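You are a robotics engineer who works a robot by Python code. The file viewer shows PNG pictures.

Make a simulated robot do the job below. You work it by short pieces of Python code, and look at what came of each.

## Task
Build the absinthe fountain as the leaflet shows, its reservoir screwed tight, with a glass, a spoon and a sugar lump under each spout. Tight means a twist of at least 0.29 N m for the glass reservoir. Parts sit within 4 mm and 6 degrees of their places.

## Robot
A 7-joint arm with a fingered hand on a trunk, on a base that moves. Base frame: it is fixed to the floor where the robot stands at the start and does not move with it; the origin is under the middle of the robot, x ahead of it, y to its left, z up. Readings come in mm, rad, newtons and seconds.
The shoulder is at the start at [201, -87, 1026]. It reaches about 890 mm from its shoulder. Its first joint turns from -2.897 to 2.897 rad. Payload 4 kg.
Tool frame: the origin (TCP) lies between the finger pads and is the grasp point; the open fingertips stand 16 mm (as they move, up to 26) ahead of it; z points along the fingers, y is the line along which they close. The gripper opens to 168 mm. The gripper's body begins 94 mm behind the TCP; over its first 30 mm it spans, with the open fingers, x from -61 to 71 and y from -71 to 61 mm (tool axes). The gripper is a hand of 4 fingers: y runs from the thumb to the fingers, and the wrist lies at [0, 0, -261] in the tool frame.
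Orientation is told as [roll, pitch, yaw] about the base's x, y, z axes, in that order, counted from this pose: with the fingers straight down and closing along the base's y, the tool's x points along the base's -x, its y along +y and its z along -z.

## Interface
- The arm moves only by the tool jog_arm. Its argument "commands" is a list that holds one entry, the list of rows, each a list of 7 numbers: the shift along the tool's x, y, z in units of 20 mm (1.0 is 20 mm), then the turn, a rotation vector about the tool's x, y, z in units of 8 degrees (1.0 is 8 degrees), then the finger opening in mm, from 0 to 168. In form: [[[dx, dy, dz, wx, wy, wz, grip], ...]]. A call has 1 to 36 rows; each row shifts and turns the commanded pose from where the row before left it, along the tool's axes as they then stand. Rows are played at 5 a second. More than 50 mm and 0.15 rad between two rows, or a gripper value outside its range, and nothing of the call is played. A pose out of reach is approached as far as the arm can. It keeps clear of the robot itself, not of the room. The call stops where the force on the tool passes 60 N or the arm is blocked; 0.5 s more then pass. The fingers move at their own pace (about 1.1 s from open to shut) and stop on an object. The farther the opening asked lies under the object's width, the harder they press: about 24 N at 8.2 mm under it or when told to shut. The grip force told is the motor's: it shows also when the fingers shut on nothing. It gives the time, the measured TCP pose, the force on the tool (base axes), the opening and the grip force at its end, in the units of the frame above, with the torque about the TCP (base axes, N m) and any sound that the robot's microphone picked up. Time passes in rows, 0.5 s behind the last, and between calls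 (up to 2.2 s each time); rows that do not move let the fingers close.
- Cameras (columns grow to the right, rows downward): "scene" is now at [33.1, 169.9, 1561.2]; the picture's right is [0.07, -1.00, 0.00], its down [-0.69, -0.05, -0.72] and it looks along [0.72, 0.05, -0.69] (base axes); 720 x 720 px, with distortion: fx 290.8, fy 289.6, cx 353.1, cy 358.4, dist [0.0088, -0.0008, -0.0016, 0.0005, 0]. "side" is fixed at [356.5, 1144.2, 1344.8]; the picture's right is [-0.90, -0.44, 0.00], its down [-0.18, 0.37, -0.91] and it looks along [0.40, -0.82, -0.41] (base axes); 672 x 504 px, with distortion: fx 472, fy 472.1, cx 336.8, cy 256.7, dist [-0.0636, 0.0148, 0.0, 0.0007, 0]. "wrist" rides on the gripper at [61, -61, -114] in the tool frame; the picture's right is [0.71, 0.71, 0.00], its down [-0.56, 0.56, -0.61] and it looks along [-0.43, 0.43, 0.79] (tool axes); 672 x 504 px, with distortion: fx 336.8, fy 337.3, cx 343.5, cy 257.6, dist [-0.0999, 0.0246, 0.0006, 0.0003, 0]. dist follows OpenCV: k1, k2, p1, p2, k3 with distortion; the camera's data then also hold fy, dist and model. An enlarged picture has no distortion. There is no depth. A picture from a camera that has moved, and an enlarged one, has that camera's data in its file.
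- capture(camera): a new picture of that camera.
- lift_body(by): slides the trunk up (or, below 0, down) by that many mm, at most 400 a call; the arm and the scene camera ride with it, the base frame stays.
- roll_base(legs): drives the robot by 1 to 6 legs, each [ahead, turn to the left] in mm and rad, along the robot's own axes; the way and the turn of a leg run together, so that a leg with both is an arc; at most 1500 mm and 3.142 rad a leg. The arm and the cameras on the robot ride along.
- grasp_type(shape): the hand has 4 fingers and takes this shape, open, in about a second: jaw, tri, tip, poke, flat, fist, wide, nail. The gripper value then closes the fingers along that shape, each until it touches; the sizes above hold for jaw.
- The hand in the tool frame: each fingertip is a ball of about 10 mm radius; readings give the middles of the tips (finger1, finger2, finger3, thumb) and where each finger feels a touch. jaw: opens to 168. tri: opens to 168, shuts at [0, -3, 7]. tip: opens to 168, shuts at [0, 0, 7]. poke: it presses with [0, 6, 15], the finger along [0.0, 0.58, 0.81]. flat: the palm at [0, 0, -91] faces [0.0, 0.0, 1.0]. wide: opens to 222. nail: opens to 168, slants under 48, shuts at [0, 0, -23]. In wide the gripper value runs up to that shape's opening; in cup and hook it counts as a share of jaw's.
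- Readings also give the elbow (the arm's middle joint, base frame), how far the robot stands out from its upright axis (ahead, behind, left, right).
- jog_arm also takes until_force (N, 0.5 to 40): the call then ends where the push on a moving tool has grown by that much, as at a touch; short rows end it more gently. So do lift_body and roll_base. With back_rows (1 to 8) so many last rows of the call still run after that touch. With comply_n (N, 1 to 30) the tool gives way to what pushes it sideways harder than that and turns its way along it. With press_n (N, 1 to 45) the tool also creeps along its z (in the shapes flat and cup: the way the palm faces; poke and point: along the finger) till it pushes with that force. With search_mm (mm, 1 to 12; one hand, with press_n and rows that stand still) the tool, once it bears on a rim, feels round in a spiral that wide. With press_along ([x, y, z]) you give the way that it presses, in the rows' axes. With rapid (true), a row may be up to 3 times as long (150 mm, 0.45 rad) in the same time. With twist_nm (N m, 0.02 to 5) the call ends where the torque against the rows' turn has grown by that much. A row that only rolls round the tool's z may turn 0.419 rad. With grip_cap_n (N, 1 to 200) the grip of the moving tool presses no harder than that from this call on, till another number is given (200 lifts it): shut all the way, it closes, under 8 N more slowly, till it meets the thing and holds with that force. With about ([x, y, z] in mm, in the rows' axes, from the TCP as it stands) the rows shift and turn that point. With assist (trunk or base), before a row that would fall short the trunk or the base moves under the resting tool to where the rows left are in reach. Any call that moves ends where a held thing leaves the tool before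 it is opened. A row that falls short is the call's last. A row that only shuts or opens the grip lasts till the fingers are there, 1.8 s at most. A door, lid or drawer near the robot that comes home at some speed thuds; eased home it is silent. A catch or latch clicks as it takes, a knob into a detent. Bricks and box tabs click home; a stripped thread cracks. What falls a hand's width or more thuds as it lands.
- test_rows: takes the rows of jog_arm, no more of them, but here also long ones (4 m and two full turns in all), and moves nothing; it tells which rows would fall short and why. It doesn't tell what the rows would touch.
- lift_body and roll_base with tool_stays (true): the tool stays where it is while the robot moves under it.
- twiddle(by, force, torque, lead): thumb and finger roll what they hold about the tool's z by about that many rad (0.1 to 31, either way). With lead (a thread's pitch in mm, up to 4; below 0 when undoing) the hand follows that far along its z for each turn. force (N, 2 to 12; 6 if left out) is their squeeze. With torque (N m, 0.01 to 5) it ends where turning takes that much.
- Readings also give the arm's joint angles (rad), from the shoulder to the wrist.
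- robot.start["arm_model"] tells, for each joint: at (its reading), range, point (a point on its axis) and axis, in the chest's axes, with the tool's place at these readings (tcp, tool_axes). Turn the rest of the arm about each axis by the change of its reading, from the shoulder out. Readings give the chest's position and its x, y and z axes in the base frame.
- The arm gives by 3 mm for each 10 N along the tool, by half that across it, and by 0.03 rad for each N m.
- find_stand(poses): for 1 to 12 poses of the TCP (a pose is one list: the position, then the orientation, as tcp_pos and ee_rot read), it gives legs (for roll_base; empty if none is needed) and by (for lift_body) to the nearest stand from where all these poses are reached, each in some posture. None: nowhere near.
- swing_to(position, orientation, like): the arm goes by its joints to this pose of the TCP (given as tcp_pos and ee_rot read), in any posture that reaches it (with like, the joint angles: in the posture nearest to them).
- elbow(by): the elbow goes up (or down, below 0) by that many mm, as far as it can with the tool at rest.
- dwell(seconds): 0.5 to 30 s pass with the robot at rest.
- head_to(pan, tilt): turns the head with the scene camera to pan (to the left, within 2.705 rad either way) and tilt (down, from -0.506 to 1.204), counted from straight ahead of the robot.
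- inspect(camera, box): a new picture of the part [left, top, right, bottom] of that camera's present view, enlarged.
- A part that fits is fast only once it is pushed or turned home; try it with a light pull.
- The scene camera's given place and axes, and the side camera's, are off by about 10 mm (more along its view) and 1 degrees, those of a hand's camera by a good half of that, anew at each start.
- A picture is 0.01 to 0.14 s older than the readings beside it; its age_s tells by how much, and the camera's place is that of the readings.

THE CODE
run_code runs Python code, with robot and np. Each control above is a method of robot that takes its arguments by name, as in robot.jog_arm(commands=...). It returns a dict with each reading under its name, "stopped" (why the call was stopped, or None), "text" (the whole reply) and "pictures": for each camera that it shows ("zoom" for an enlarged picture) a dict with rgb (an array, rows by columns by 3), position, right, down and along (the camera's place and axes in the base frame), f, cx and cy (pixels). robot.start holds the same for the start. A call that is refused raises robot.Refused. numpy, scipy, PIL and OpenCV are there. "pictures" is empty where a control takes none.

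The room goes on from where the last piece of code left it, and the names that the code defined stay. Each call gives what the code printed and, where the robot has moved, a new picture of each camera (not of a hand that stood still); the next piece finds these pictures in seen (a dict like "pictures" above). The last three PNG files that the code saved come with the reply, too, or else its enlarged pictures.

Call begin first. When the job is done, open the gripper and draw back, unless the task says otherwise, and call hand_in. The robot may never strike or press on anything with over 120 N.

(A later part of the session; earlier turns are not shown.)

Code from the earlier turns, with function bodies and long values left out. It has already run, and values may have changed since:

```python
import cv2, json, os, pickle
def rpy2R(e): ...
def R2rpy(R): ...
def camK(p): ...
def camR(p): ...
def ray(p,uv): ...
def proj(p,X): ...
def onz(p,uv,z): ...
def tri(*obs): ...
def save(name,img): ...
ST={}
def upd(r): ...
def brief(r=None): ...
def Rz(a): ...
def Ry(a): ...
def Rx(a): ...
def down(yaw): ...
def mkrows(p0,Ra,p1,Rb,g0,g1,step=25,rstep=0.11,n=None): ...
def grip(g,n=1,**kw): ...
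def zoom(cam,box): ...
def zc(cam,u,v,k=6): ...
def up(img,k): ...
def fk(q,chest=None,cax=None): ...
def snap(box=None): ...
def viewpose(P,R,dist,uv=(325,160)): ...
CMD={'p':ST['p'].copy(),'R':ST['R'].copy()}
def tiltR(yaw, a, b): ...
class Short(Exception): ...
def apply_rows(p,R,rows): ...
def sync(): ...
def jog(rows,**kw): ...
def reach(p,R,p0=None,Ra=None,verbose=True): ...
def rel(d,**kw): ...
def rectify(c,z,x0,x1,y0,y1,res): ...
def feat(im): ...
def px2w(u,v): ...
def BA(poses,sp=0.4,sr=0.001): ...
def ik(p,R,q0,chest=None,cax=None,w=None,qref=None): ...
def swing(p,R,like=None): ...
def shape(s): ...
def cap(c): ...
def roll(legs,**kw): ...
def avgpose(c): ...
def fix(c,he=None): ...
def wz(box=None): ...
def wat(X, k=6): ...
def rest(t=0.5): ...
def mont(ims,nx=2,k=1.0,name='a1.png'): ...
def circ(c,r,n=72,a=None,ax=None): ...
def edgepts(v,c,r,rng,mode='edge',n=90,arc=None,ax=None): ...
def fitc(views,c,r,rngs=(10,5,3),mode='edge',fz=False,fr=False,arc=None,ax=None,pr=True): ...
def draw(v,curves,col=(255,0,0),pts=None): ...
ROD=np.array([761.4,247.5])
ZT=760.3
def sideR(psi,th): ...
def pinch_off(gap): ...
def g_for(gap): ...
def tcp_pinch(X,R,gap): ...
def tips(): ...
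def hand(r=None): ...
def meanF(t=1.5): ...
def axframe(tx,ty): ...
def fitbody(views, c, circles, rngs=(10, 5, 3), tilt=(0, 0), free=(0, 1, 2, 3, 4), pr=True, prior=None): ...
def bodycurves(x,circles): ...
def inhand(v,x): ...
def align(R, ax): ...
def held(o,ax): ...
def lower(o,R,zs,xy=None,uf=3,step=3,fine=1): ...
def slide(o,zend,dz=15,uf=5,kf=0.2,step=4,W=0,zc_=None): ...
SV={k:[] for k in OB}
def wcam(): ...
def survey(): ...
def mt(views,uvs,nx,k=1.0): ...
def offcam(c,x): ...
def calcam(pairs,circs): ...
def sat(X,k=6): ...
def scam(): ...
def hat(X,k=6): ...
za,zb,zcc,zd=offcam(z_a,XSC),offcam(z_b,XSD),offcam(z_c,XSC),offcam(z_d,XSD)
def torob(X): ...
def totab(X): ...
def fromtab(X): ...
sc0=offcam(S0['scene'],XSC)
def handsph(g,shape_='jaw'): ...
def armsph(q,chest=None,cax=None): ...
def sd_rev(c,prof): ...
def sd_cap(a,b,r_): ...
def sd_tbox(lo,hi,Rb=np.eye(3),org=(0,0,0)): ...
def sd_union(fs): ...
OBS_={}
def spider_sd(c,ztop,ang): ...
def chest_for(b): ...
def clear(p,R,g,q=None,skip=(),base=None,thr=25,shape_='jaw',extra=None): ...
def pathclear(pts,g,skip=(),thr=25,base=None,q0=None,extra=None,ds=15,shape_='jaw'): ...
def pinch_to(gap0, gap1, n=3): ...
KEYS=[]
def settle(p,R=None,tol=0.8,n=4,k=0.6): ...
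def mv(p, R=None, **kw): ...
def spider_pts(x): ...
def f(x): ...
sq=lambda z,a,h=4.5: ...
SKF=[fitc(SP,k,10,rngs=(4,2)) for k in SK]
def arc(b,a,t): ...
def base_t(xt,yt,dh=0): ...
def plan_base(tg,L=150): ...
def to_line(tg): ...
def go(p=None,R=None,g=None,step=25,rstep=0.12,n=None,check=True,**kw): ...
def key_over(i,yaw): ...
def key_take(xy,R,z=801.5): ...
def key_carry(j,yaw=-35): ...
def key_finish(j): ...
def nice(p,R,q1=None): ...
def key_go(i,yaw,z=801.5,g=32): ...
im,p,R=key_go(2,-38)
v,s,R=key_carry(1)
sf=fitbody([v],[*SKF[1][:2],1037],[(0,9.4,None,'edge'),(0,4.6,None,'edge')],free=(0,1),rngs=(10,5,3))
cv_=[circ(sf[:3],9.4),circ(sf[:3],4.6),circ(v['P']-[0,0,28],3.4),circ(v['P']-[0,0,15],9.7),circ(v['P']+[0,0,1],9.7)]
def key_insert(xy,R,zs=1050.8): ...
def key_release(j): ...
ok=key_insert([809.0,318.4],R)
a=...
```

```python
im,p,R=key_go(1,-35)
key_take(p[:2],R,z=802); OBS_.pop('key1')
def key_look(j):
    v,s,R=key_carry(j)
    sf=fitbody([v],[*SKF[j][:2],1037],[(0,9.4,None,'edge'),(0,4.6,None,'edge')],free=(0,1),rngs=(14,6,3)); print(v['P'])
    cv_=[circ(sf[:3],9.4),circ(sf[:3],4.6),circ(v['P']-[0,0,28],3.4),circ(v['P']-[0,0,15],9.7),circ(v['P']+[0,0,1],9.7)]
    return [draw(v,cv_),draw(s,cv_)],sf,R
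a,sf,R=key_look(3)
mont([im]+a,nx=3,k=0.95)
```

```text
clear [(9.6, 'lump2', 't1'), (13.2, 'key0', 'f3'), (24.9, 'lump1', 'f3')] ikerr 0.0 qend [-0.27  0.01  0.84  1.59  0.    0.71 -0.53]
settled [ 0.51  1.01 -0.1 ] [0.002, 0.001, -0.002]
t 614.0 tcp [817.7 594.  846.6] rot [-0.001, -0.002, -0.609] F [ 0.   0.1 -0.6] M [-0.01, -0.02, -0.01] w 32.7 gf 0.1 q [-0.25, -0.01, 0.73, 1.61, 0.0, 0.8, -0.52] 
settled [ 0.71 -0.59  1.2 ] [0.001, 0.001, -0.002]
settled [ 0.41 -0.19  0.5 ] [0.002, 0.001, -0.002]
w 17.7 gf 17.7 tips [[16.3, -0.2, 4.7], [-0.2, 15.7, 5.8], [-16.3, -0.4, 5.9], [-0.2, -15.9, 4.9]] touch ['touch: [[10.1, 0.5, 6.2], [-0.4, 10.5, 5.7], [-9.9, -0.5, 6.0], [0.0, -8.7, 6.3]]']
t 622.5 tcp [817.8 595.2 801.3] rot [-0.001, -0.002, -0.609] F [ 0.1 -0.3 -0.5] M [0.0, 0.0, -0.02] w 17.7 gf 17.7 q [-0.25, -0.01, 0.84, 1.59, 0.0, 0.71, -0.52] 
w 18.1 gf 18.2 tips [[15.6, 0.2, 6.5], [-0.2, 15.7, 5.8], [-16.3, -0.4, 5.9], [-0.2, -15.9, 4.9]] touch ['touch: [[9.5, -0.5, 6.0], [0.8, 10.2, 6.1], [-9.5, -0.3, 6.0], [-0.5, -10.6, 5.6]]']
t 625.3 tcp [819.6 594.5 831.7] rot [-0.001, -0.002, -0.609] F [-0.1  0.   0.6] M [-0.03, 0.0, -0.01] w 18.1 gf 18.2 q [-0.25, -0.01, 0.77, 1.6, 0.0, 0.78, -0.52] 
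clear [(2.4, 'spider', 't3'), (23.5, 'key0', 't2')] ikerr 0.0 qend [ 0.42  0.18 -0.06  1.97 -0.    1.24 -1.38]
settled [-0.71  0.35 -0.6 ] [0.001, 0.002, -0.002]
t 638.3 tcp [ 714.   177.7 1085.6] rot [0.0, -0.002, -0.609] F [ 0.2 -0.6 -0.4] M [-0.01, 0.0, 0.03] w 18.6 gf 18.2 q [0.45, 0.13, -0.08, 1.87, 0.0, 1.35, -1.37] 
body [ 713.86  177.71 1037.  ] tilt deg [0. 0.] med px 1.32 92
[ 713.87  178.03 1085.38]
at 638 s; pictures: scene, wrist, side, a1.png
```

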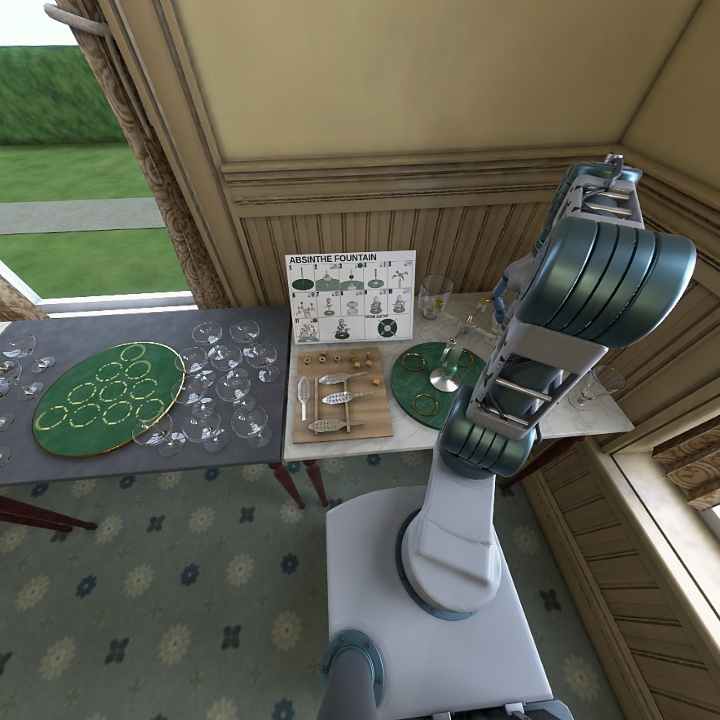

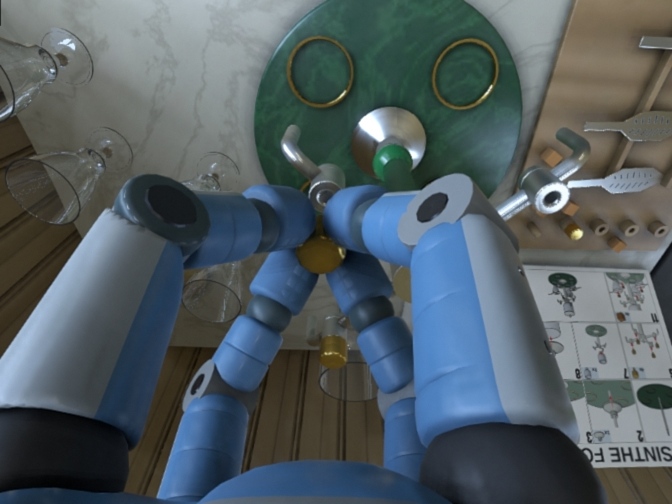

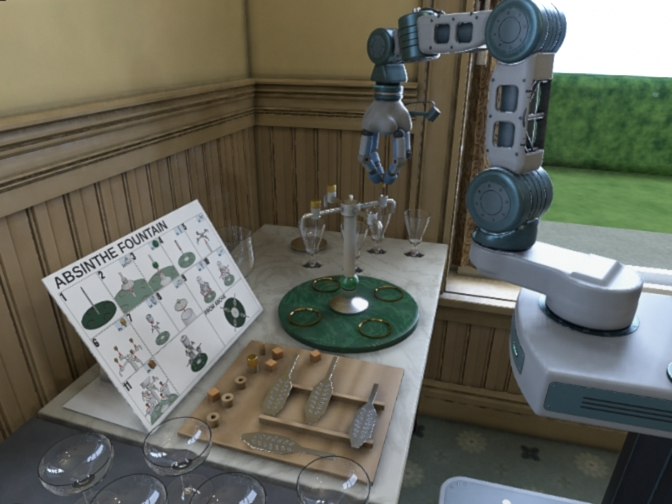

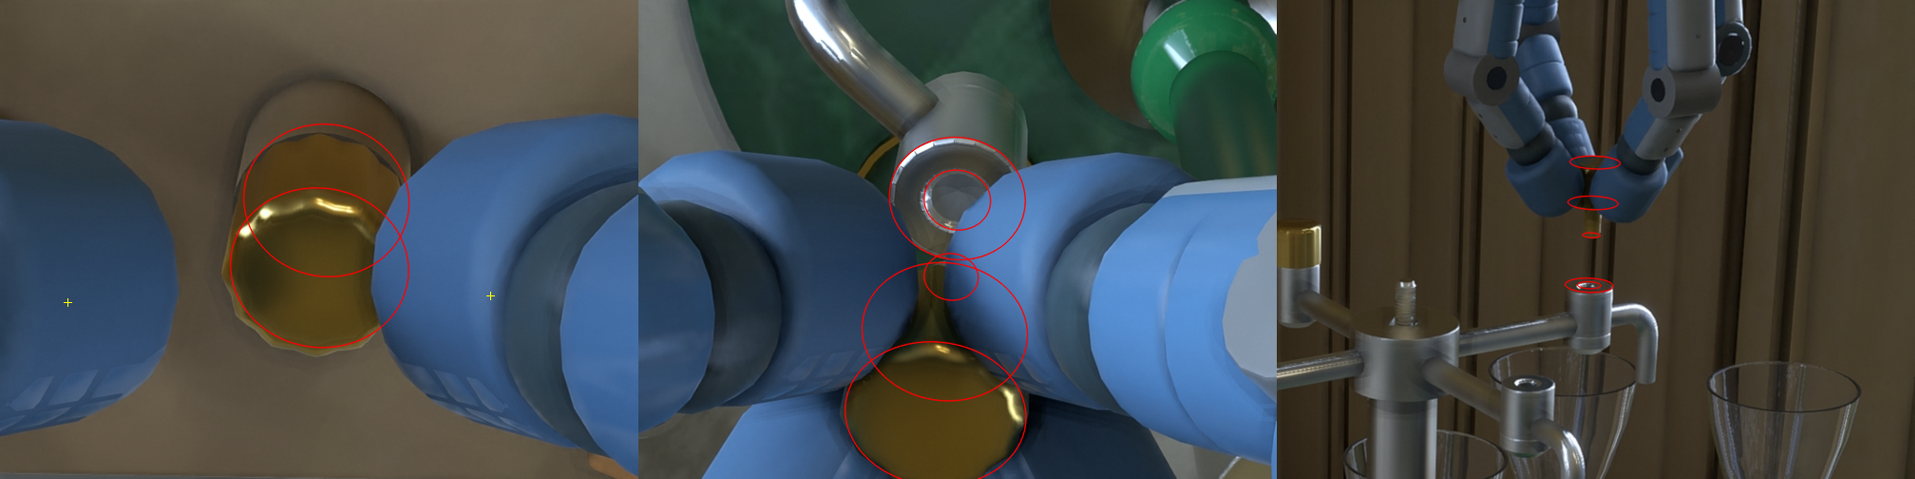

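```python
ok=key_insert([714.0,177.8],R); print(ok)
a=[wat(ST['p'],4),sat([*SKF[3][:2],1050],6)]
if ok and ST['force'][2]<0.8:
    a=key_release(3)
    im,p,R=key_go(0,-22,g=30); a+=[im,sat(KEYS[0],6)]
mont(a)
```

```text
settled [ 1.1 -0.4 -2.1] [0.001, 0.002, -0.002]
t 645.0 tcp [ 713.2  178.2 1056.4] rot [0.0, -0.004, -0.609] F [-1.  -0.1 -0.3] M [0.0, 0.01, 0.02] w 18.3 gf 18.3 q [0.45, 0.13, -0.07, 1.95, 0.0, 1.25, -1.37] 
t 646.7 tcp [ 713.5  178.5 1050.7] rot [0.0, -0.002, -0.609] F [-1.2 -0.8 -0.3] M [0.0, -0.04, 0.01] w 18.3 gf 18.4 q [0.45, 0.13, -0.06, 1.96, 0.0, 1.24, -1.37] 
(array([ 0.2, -0.5, -0.4]), array([ 0.01,  0.03, -0.01]))
True
clear [(2.5, 'lump1', 't3'), (16.1, 'lump0', 'f3'), (19.1, 'peg', 'f3')] ikerr 0.0 qend [-0.1  -0.11  0.82  1.65  0.    0.68 -0.8 ]
settled [ 0.74 -0.42 -1.7 ] [0.003, -0.0, 0.002]
t 660.9 tcp [825.8 546.8 848.2] rot [-0.003, -0.001, -0.386] F [-0.1  0.4  0.4] M [0.01, -0.01, -0.01] w 31.4 gf 0.1 q [-0.09, -0.12, 0.7, 1.66, 0.0, 0.78, -0.8]
at 661 s; pictures: scene, wrist, side, a1.png
```

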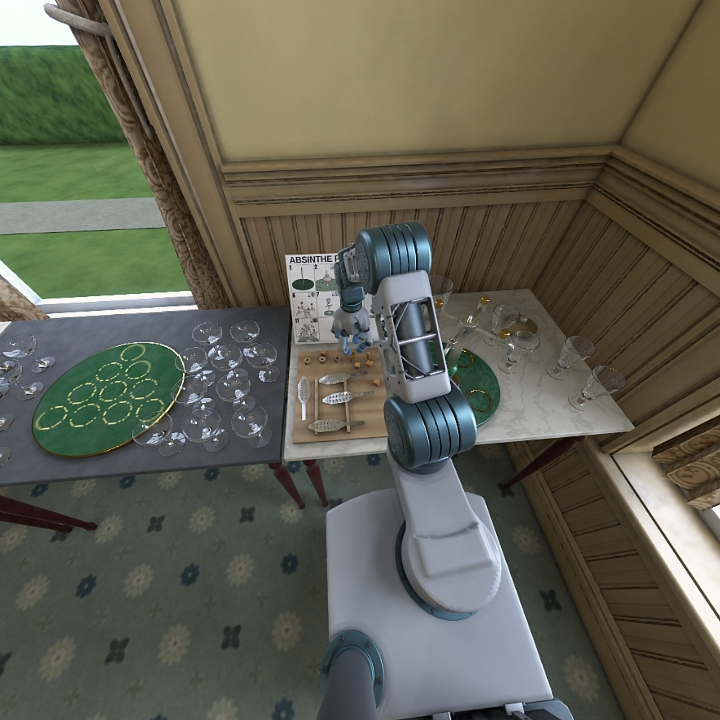

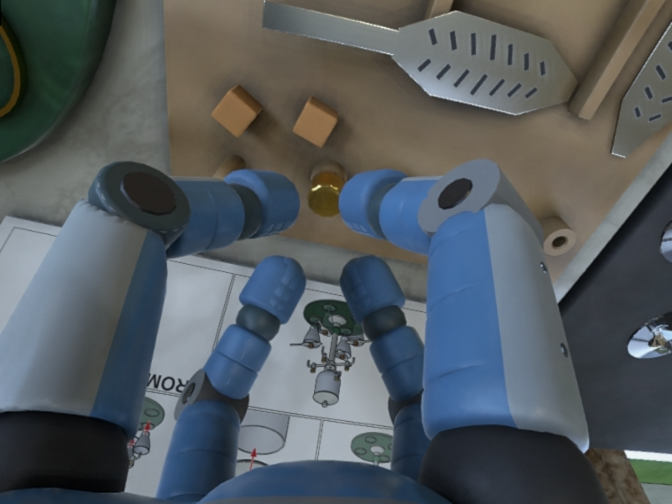

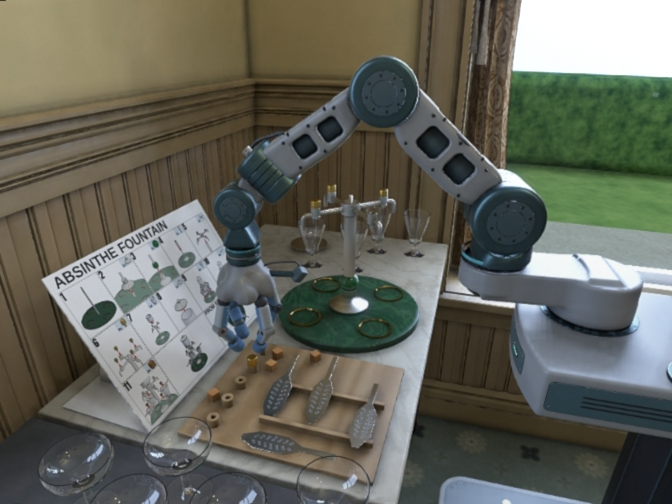

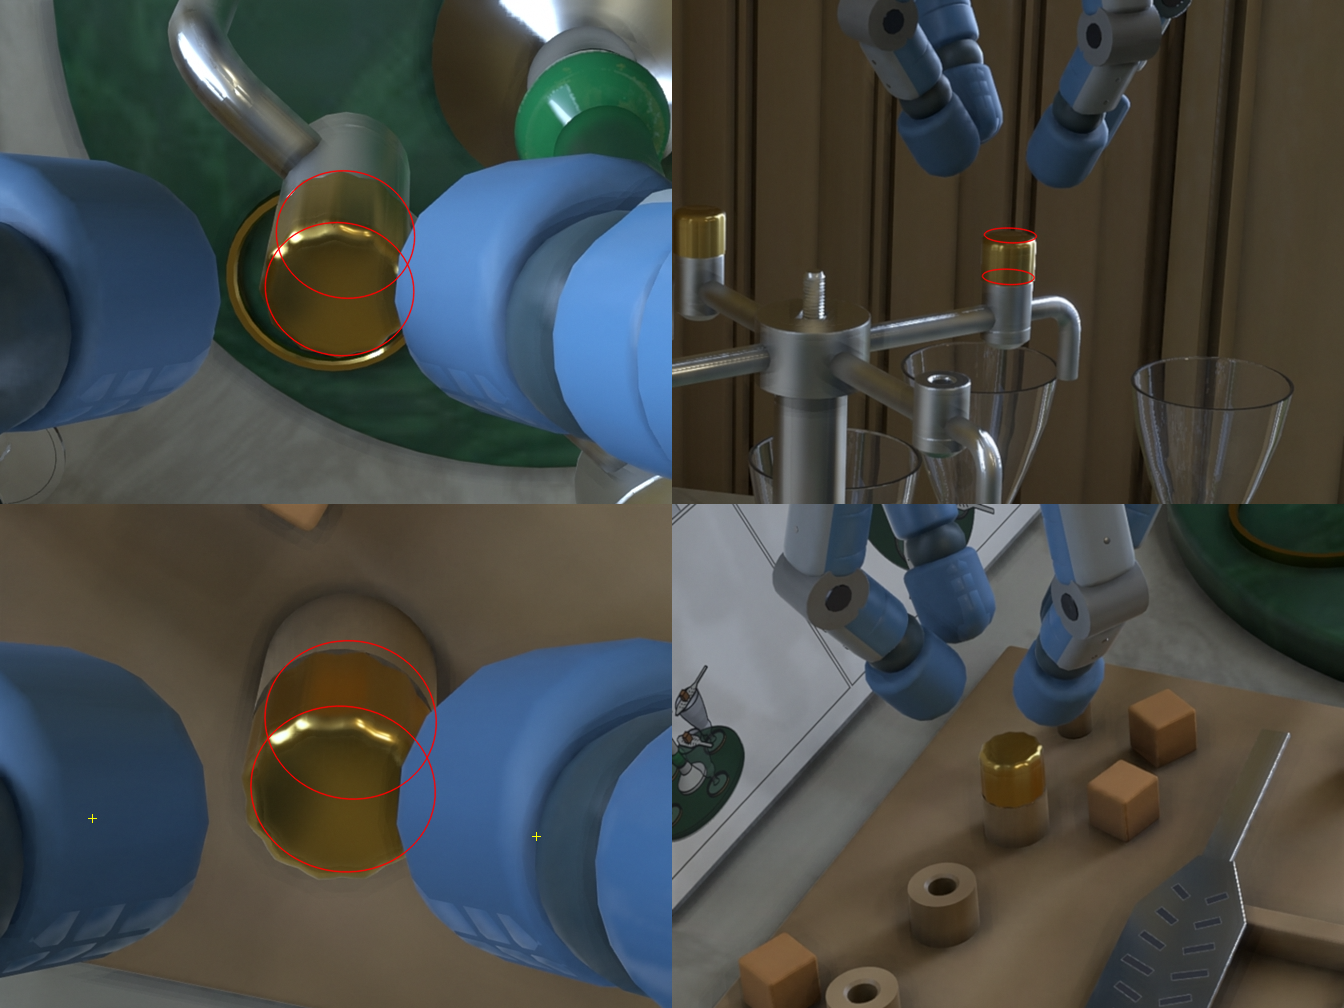

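```python
key_take(p[:2]+[0.5,-0.3],R,z=802); OBS_.pop('key0')
a,sf,R=key_look(2)
mont(a,k=1.2)
```

```text
settled [-0.26 -0.22  1.3 ] [-0.003, 0.002, 0.003]
settled [ 0.14  0.58 -0.3 ] [0.003, -0.002, 0.001]
w 24.1 gf 24.5 tips [[16.0, -0.6, 3.8], [0.0, 16.0, 4.6], [-15.1, -0.2, 3.8], [0.0, -16.5, 4.6]] touch ['touch: [[8.9, 0.3, 3.9], [0.0, 9.1, 4.4], [-10.7, -0.2, 3.7], [-0.4, -9.6, 3.8]]']
t 668.5 tcp [827.  545.6 802.1] rot [-0.004, 0.001, -0.385] F [-0.3  0.4 -0.1] M [-0.01, 0.01, 0.01] w 24.1 gf 24.5 q [-0.09, -0.12, 0.81, 1.64, 0.0, 0.69, -0.8] 
w 24.2 gf 23.7 tips [[16.0, -0.6, 3.8], [0.0, 16.0, 4.6], [-15.1, -0.2, 3.8], [0.0, -16.5, 4.6]] touch ['touch: [[8.9, -0.1, 4.4], [-0.3, 8.6, 4.3], [-9.9, -0.4, 4.0], [-0.7, -9.8, 4.0]]']
t 671.5 tcp [826.2 545.  832. ] rot [-0.004, 0.001, -0.385] F [ 0.  -0.1 -0.2] M [-0.01, 0.04, 0.0] w 24.2 gf 23.7 q [-0.09, -0.12, 0.74, 1.66, 0.0, 0.75, -0.8] 
clear [(2.0, 'spider', 't0'), (26.3, 'lump1', 't3')] ikerr 0.0 qend [ 0.28  0.01 -0.25  2.15 -0.    1.24 -1.07]
  err [-1.7  2.3 -6.2] [0.004, 0.0, 0.001]
settled [ 0.15  0.37 -1.1 ] [-0.002, 0.002, 0.001]
t 683.6 tcp [ 692.5  295.4 1086.1] rot [0.003, 0.0, -0.612] F [ 0.1  0.2 -0.9] M [0.03, -0.03, 0.01] w 24.1 gf 24.0 q [0.26, 0.05, -0.27, 2.05, -0.01, 1.36, -1.08] 
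body [ 691.38  295.22 1037.  ] tilt deg [0. 0.] med px 1.24 105
[ 693.    295.5  1085.23]
at 684 s; pictures: scene, wrist, side, a1.png
```

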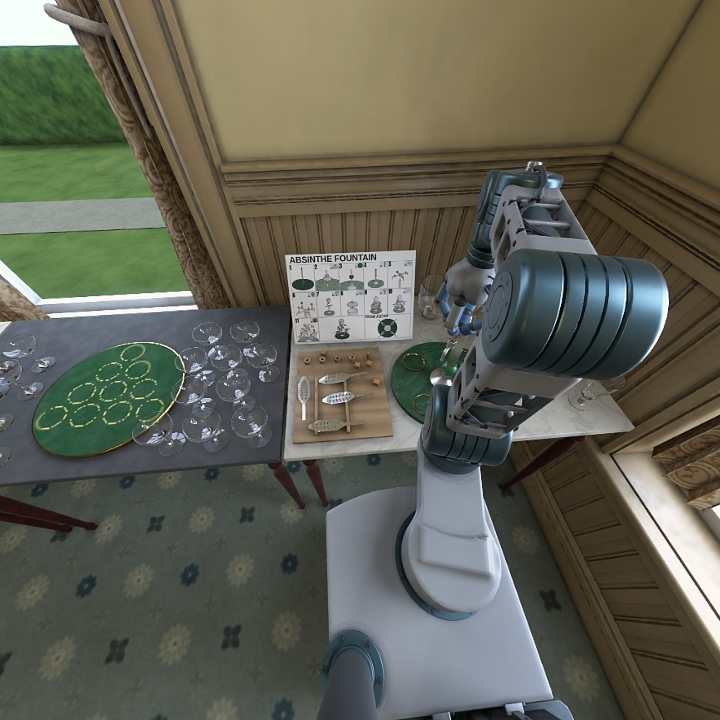

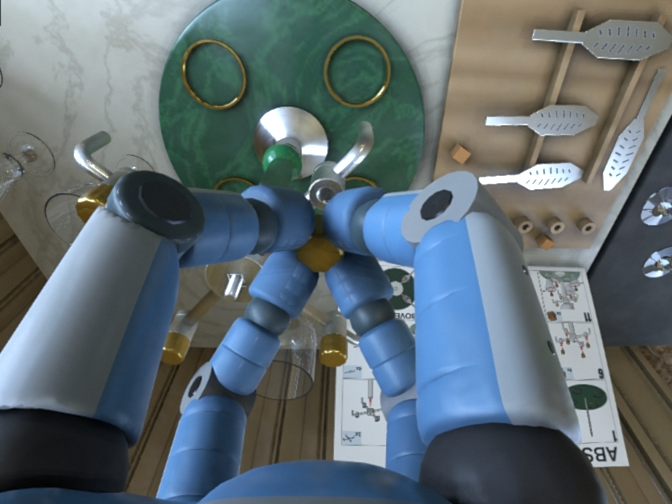

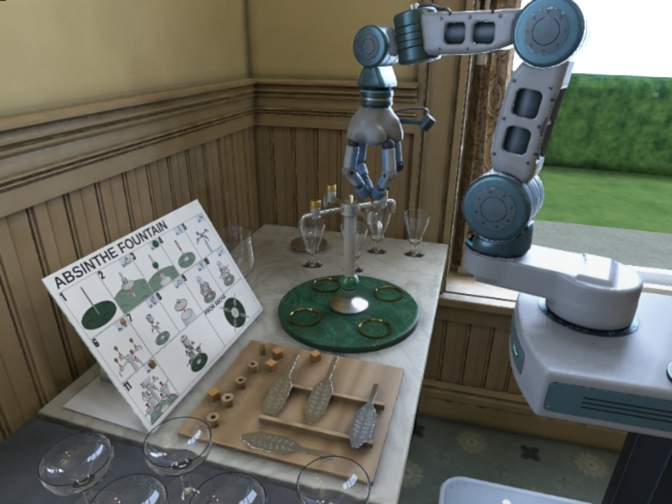

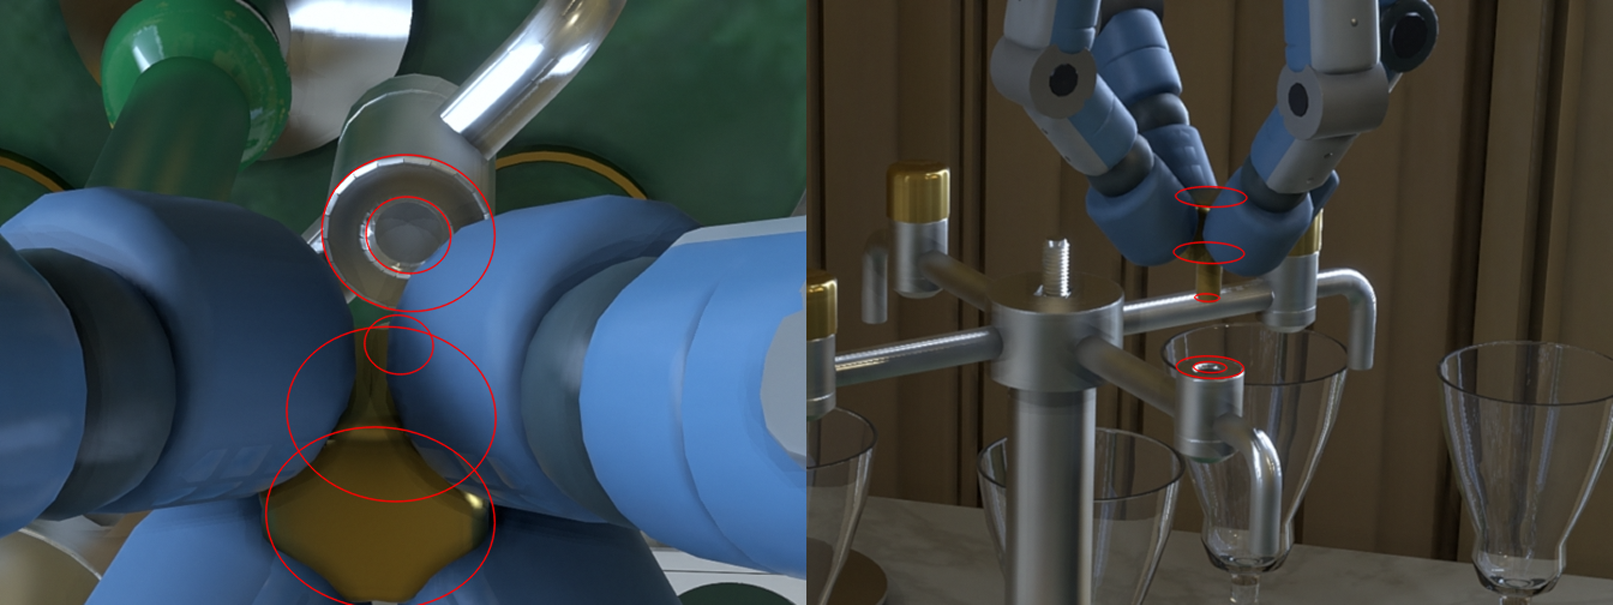

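```python
ok=key_insert([691.9,295.6],R,zs=1051.5); print(ok)
a=[wat(ST['p'],4),sat([*SKF[2][:2],1050],6)]
if ok and ST['force'][2]<0.8:
    a=key_release(2); go([700,290,1150],g=168); rest(); a=[a[0],sat([*ROD,1035],6)]
mont(a,k=1.3)
```

```text
settled [ 1.3 -1.3 -0.5] [-0.002, 0.002, 0.001]
t 689.9 tcp [ 690.6  294.  1058.2] rot [0.003, 0.001, -0.612] F [-0.7  0.7 -0.1] M [0.01, 0.02, 0.01] w 24.2 gf 24.1 q [0.27, 0.05, -0.26, 2.13, -0.01, 1.26, -1.09] 
STOPPED stopped in row 4: the force on the tool changed by as much as was asked; the commanded pose now lies on the row's line, as far along as the tool got
t 691.3 tcp [ 692.8  294.1 1058. ] rot [0.005, 0.0, -0.612] F [-2.2  2.3 -0.8] M [0.05, 0.09, 0.01] w 24.2 gf 24.0 q [0.27, 0.05, -0.25, 2.13, -0.01, 1.26, -1.09] STOP:stopped in row 4: the force on the tool changed by as much as was asked; the commanded pose now lies on the row's line, as far along as the tool got
(array([-2.3,  2.1, -0.7]), array([0.04, 0.07, 0.  ]))
False
at 692 s; pictures: scene, wrist, side, a1.png
```

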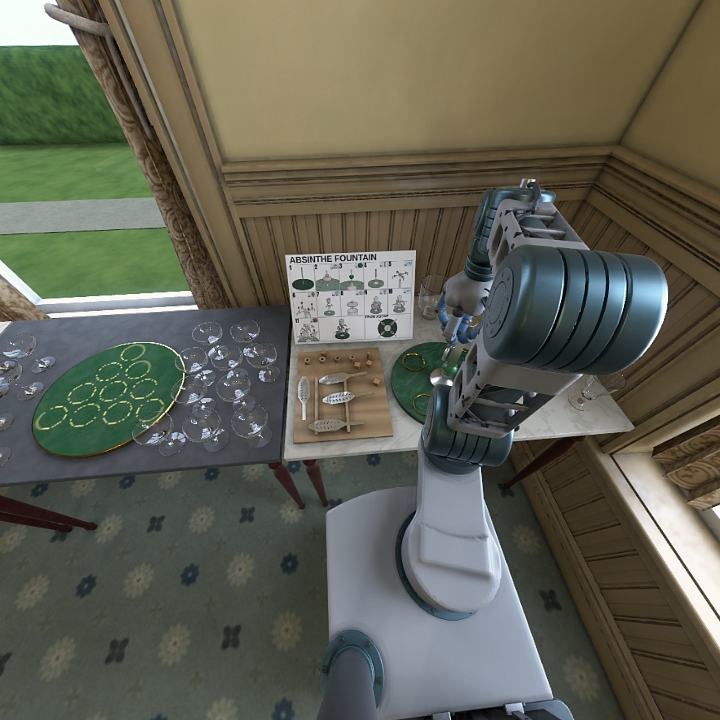

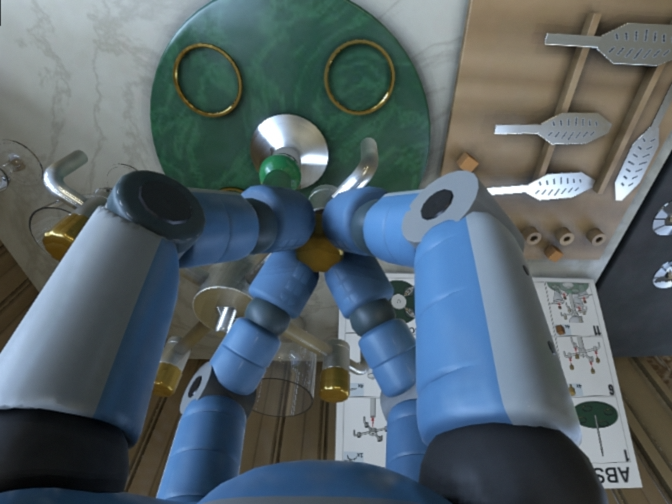

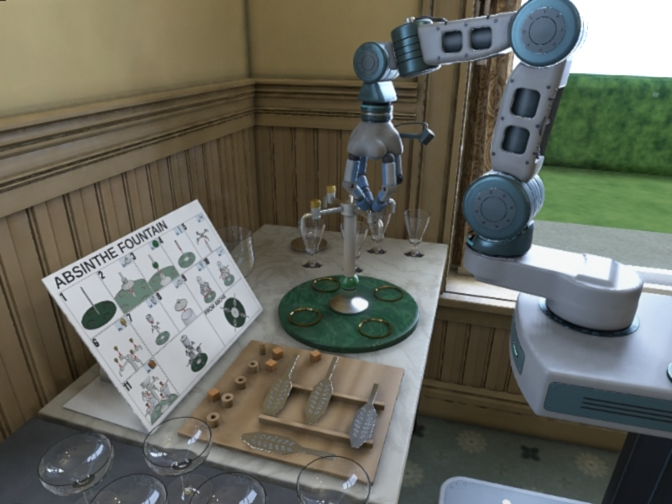

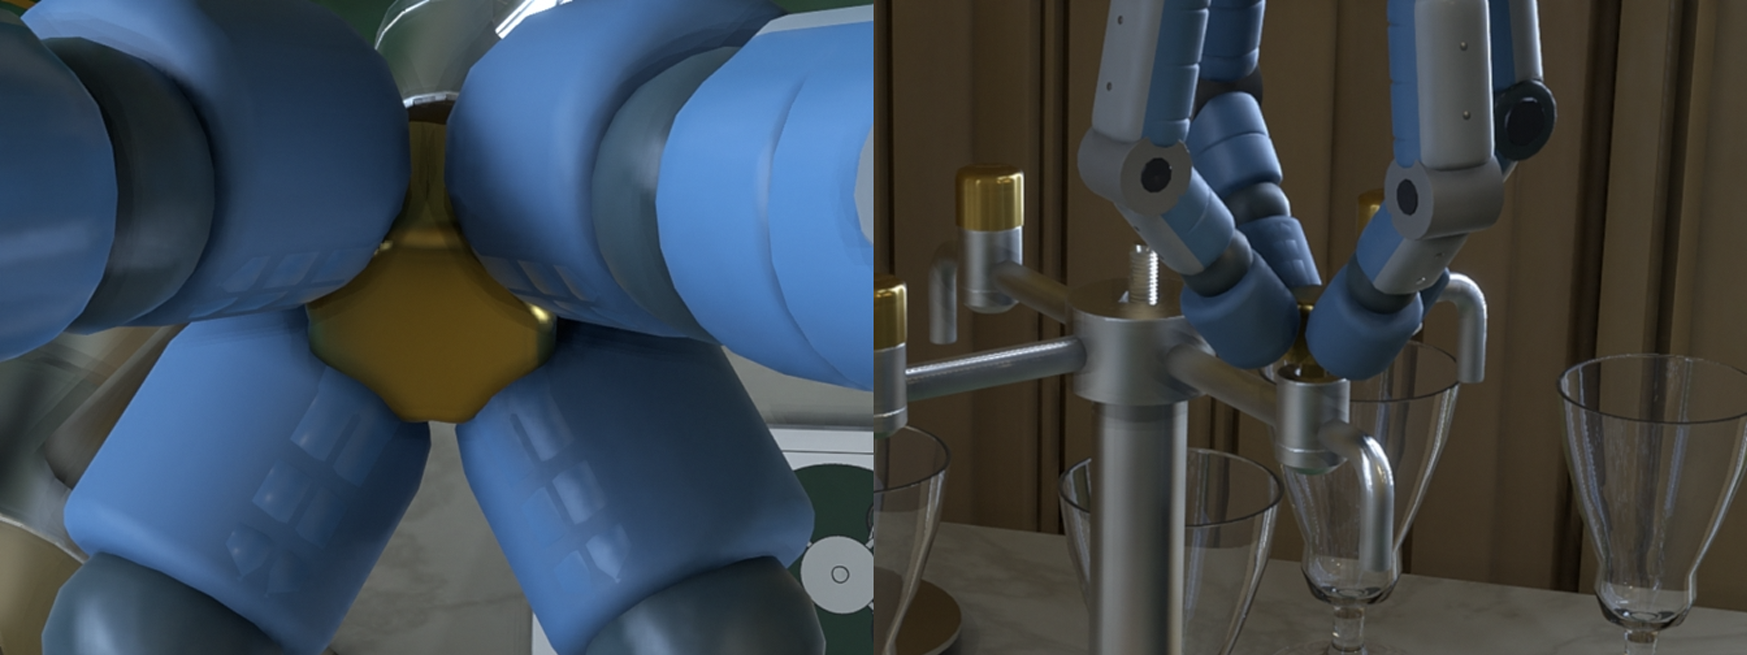

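```python
rel([-0.9,1.0,0],check=False,n=2); print(meanF(1.0))
r=rel([0,0,1051.8-ST['p'][2]],step=1,until_force=2.5,check=False); brief(); print(meanF(1.0))
if ST['p'][2]<1054:
    a=key_release(2); go([700,290,1150],g=168); rest(); mont([a[0],sat([*ROD,1035],6)],k=1.3)
```

```text
(array([ 0.6, -0.7, -0.5]), array([-0.04,  0.  , -0.03]))
  err [ 0.3 -0.3 -6.1] [0.001, 0.001, -0.0]
t 697.6 tcp [ 691.6  295.4 1053.1] rot [0.005, -0.001, -0.612] F [-1.7  0.5  0.5] M [0.06, 0.03, -0.02] w 24.2 gf 23.6 q [0.26, 0.04, -0.25, 2.15, -0.01, 1.24, -1.08] 
(array([-0.7,  0.5, -0.3]), array([ 0.04,  0.04, -0.02]))
at 704 s; pictures: scene, wrist, side, a1.png
```

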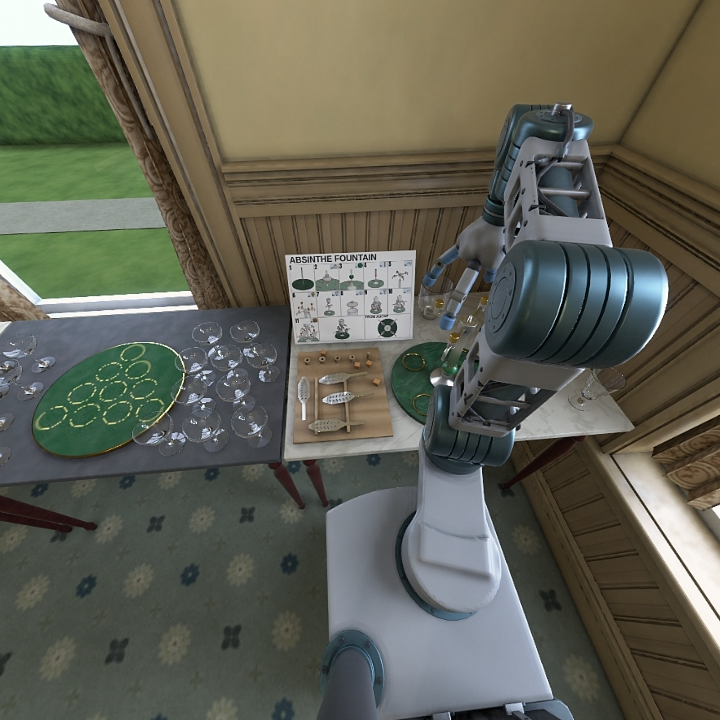

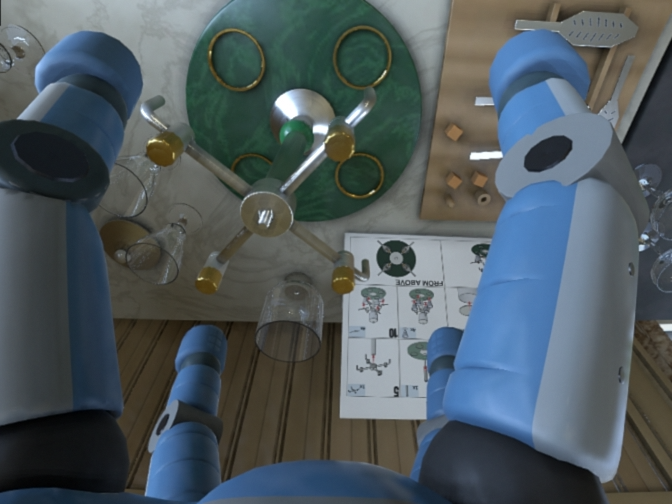

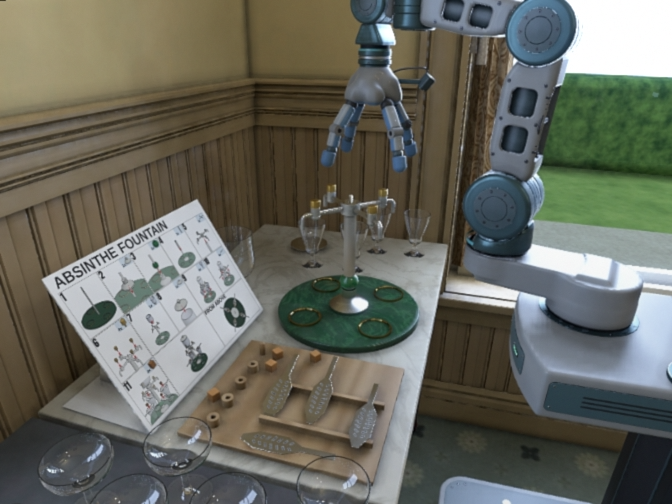

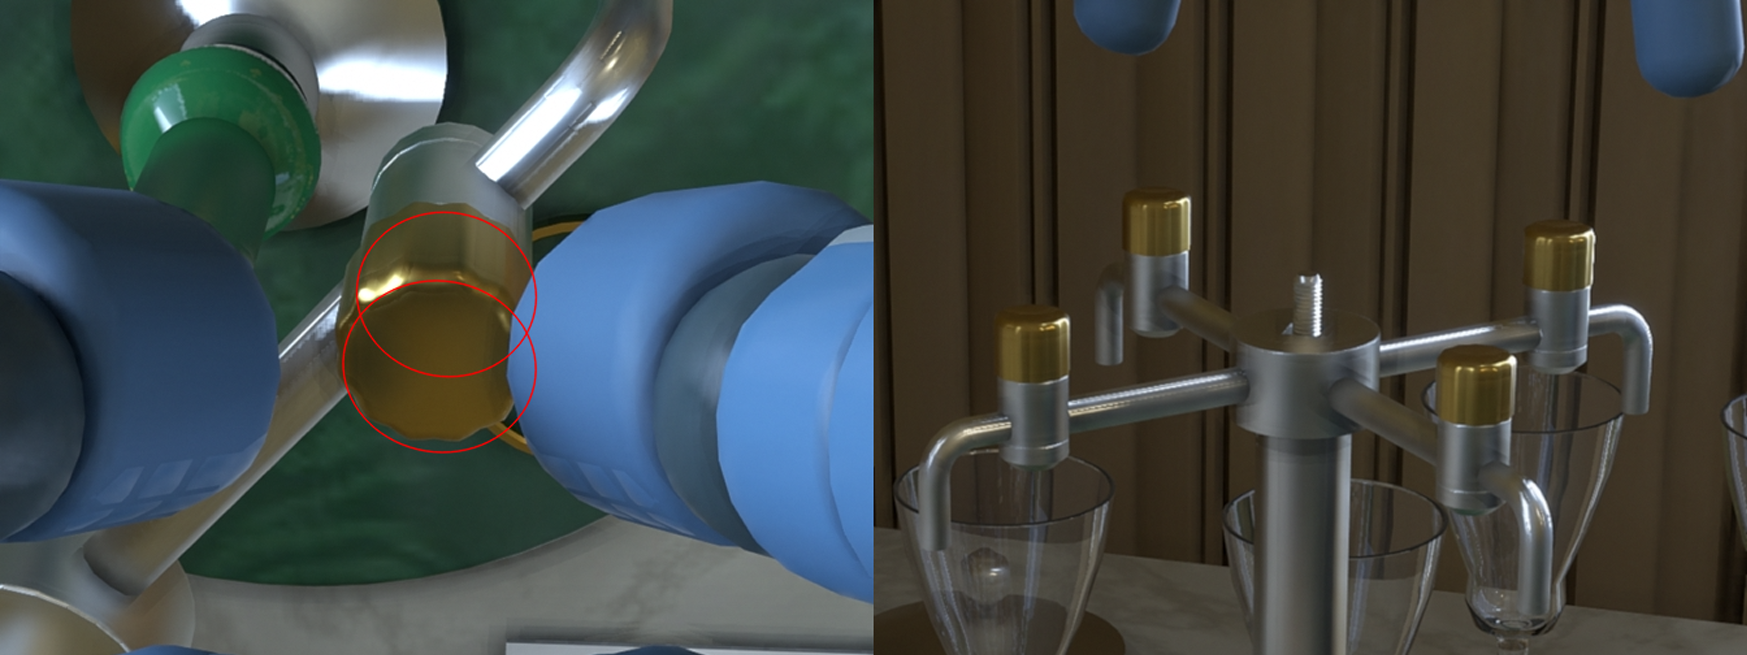

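```python
SV['res'].append(wat([1090,271,850],4))
rv=SV['res']; resr=fitc(rv,[1088,271,897],54,rngs=(25,10,4,3),mode='dark')
print(totab(resr[:3]))
cv_=[circ(resr[:3],resr[3]),circ([*resr[:2],ZT],25),circ([*resr[:2],ZT+55],55)]
mont([draw(v,cv_) for v in rv]+[draw(zb,cv_)])
for n,uv in [('leg R foot',(439,500)),('leg L foot',(265,513)),('other leg',(242,515))]: print(n,totab(onz(sc0,uv,0)))
```

```text
fit [1082.46  268.35  909.33   53.73] med px 0.57 210
[319.67 -36.34 909.33]
leg R foot [-178.94 -434.16    0.  ]
leg L foot [-160.94  444.45    0.  ]
other leg [-159.78  556.72    0.  ]
at 704 s; pictures: a1.png
```

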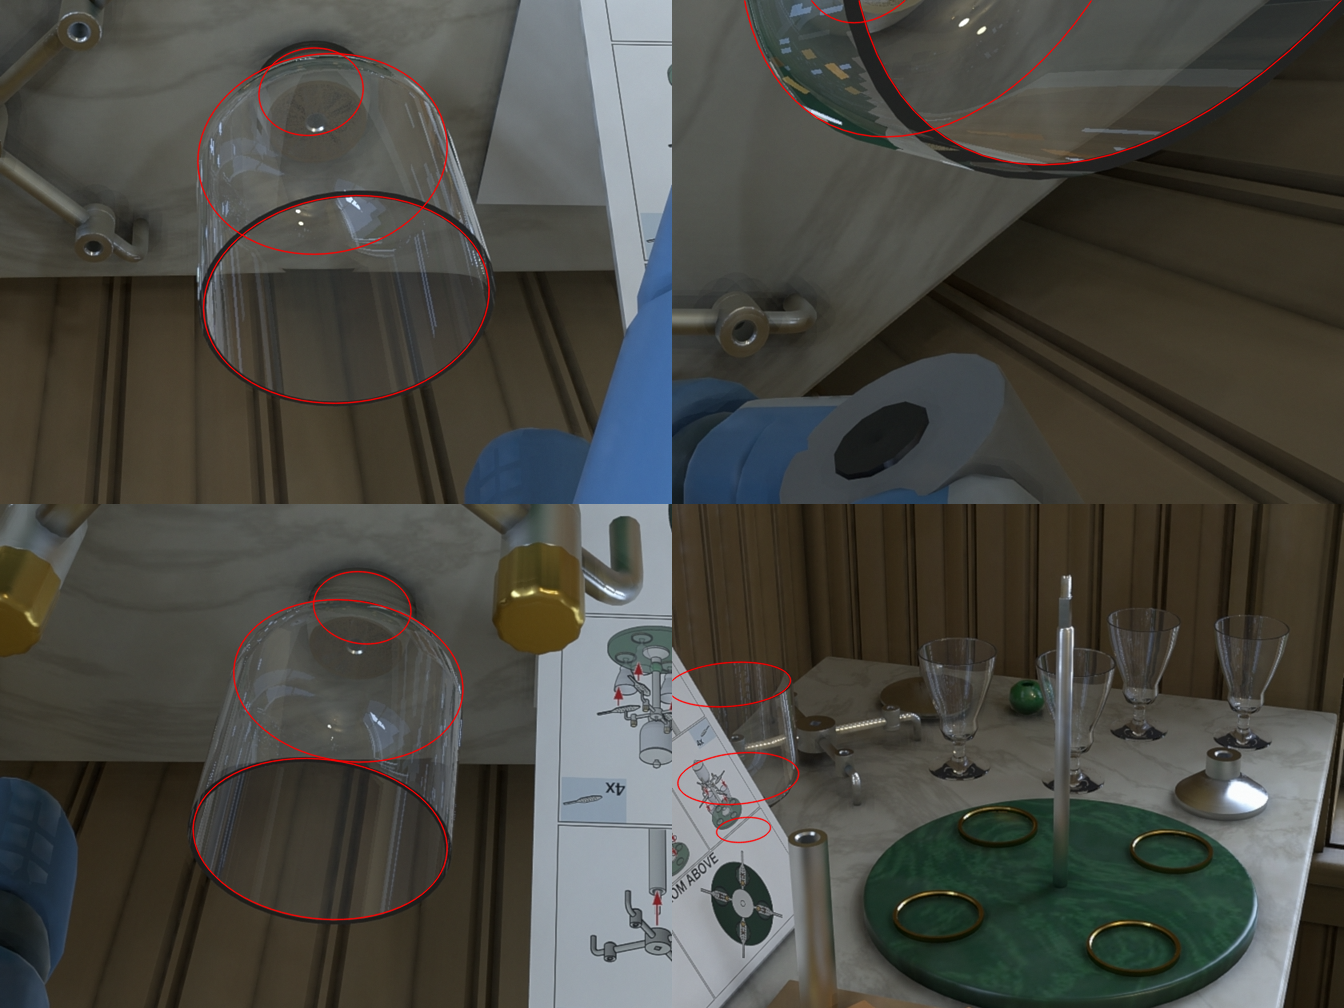

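```python
OBS_['res']=sd_rev([1082.5,268.4,ZT],[(25,0),(25,20),(56,55),(56,150)])
ims=[]
for pan,tilt in [(2.6,0.8),(-2.0,0.7)]:
    robot.head_to(pan=pan,tilt=tilt); c=scam(); im=np.ascontiguousarray(c['rgb'].copy())
    for xt in range(-2000,1,250):
        for yt in range(-500,1001,250):
            X=fromtab([xt,yt,0])
            if (X-c['position'])@c['along']<200: continue
            u=proj(c,X)
            if 0<u[0]<720 and 0<u[1]<720:
                cv2.circle(im,(int(u[0]),int(u[1])),2,(255,0,0),-1); cv2.putText(im,'%d,%d'%(xt/10,yt/10),(int(u[0])+3,int(u[1])),0,0.33,(255,255,0),1)
    ims.append(im)
robot.head_to(pan=-0.1,tilt=0.9)
save('a1.png',up(np.hstack(ims),1.3))
```

```text
at 713 s; pictures: scene, wrist, side, a1.png
```

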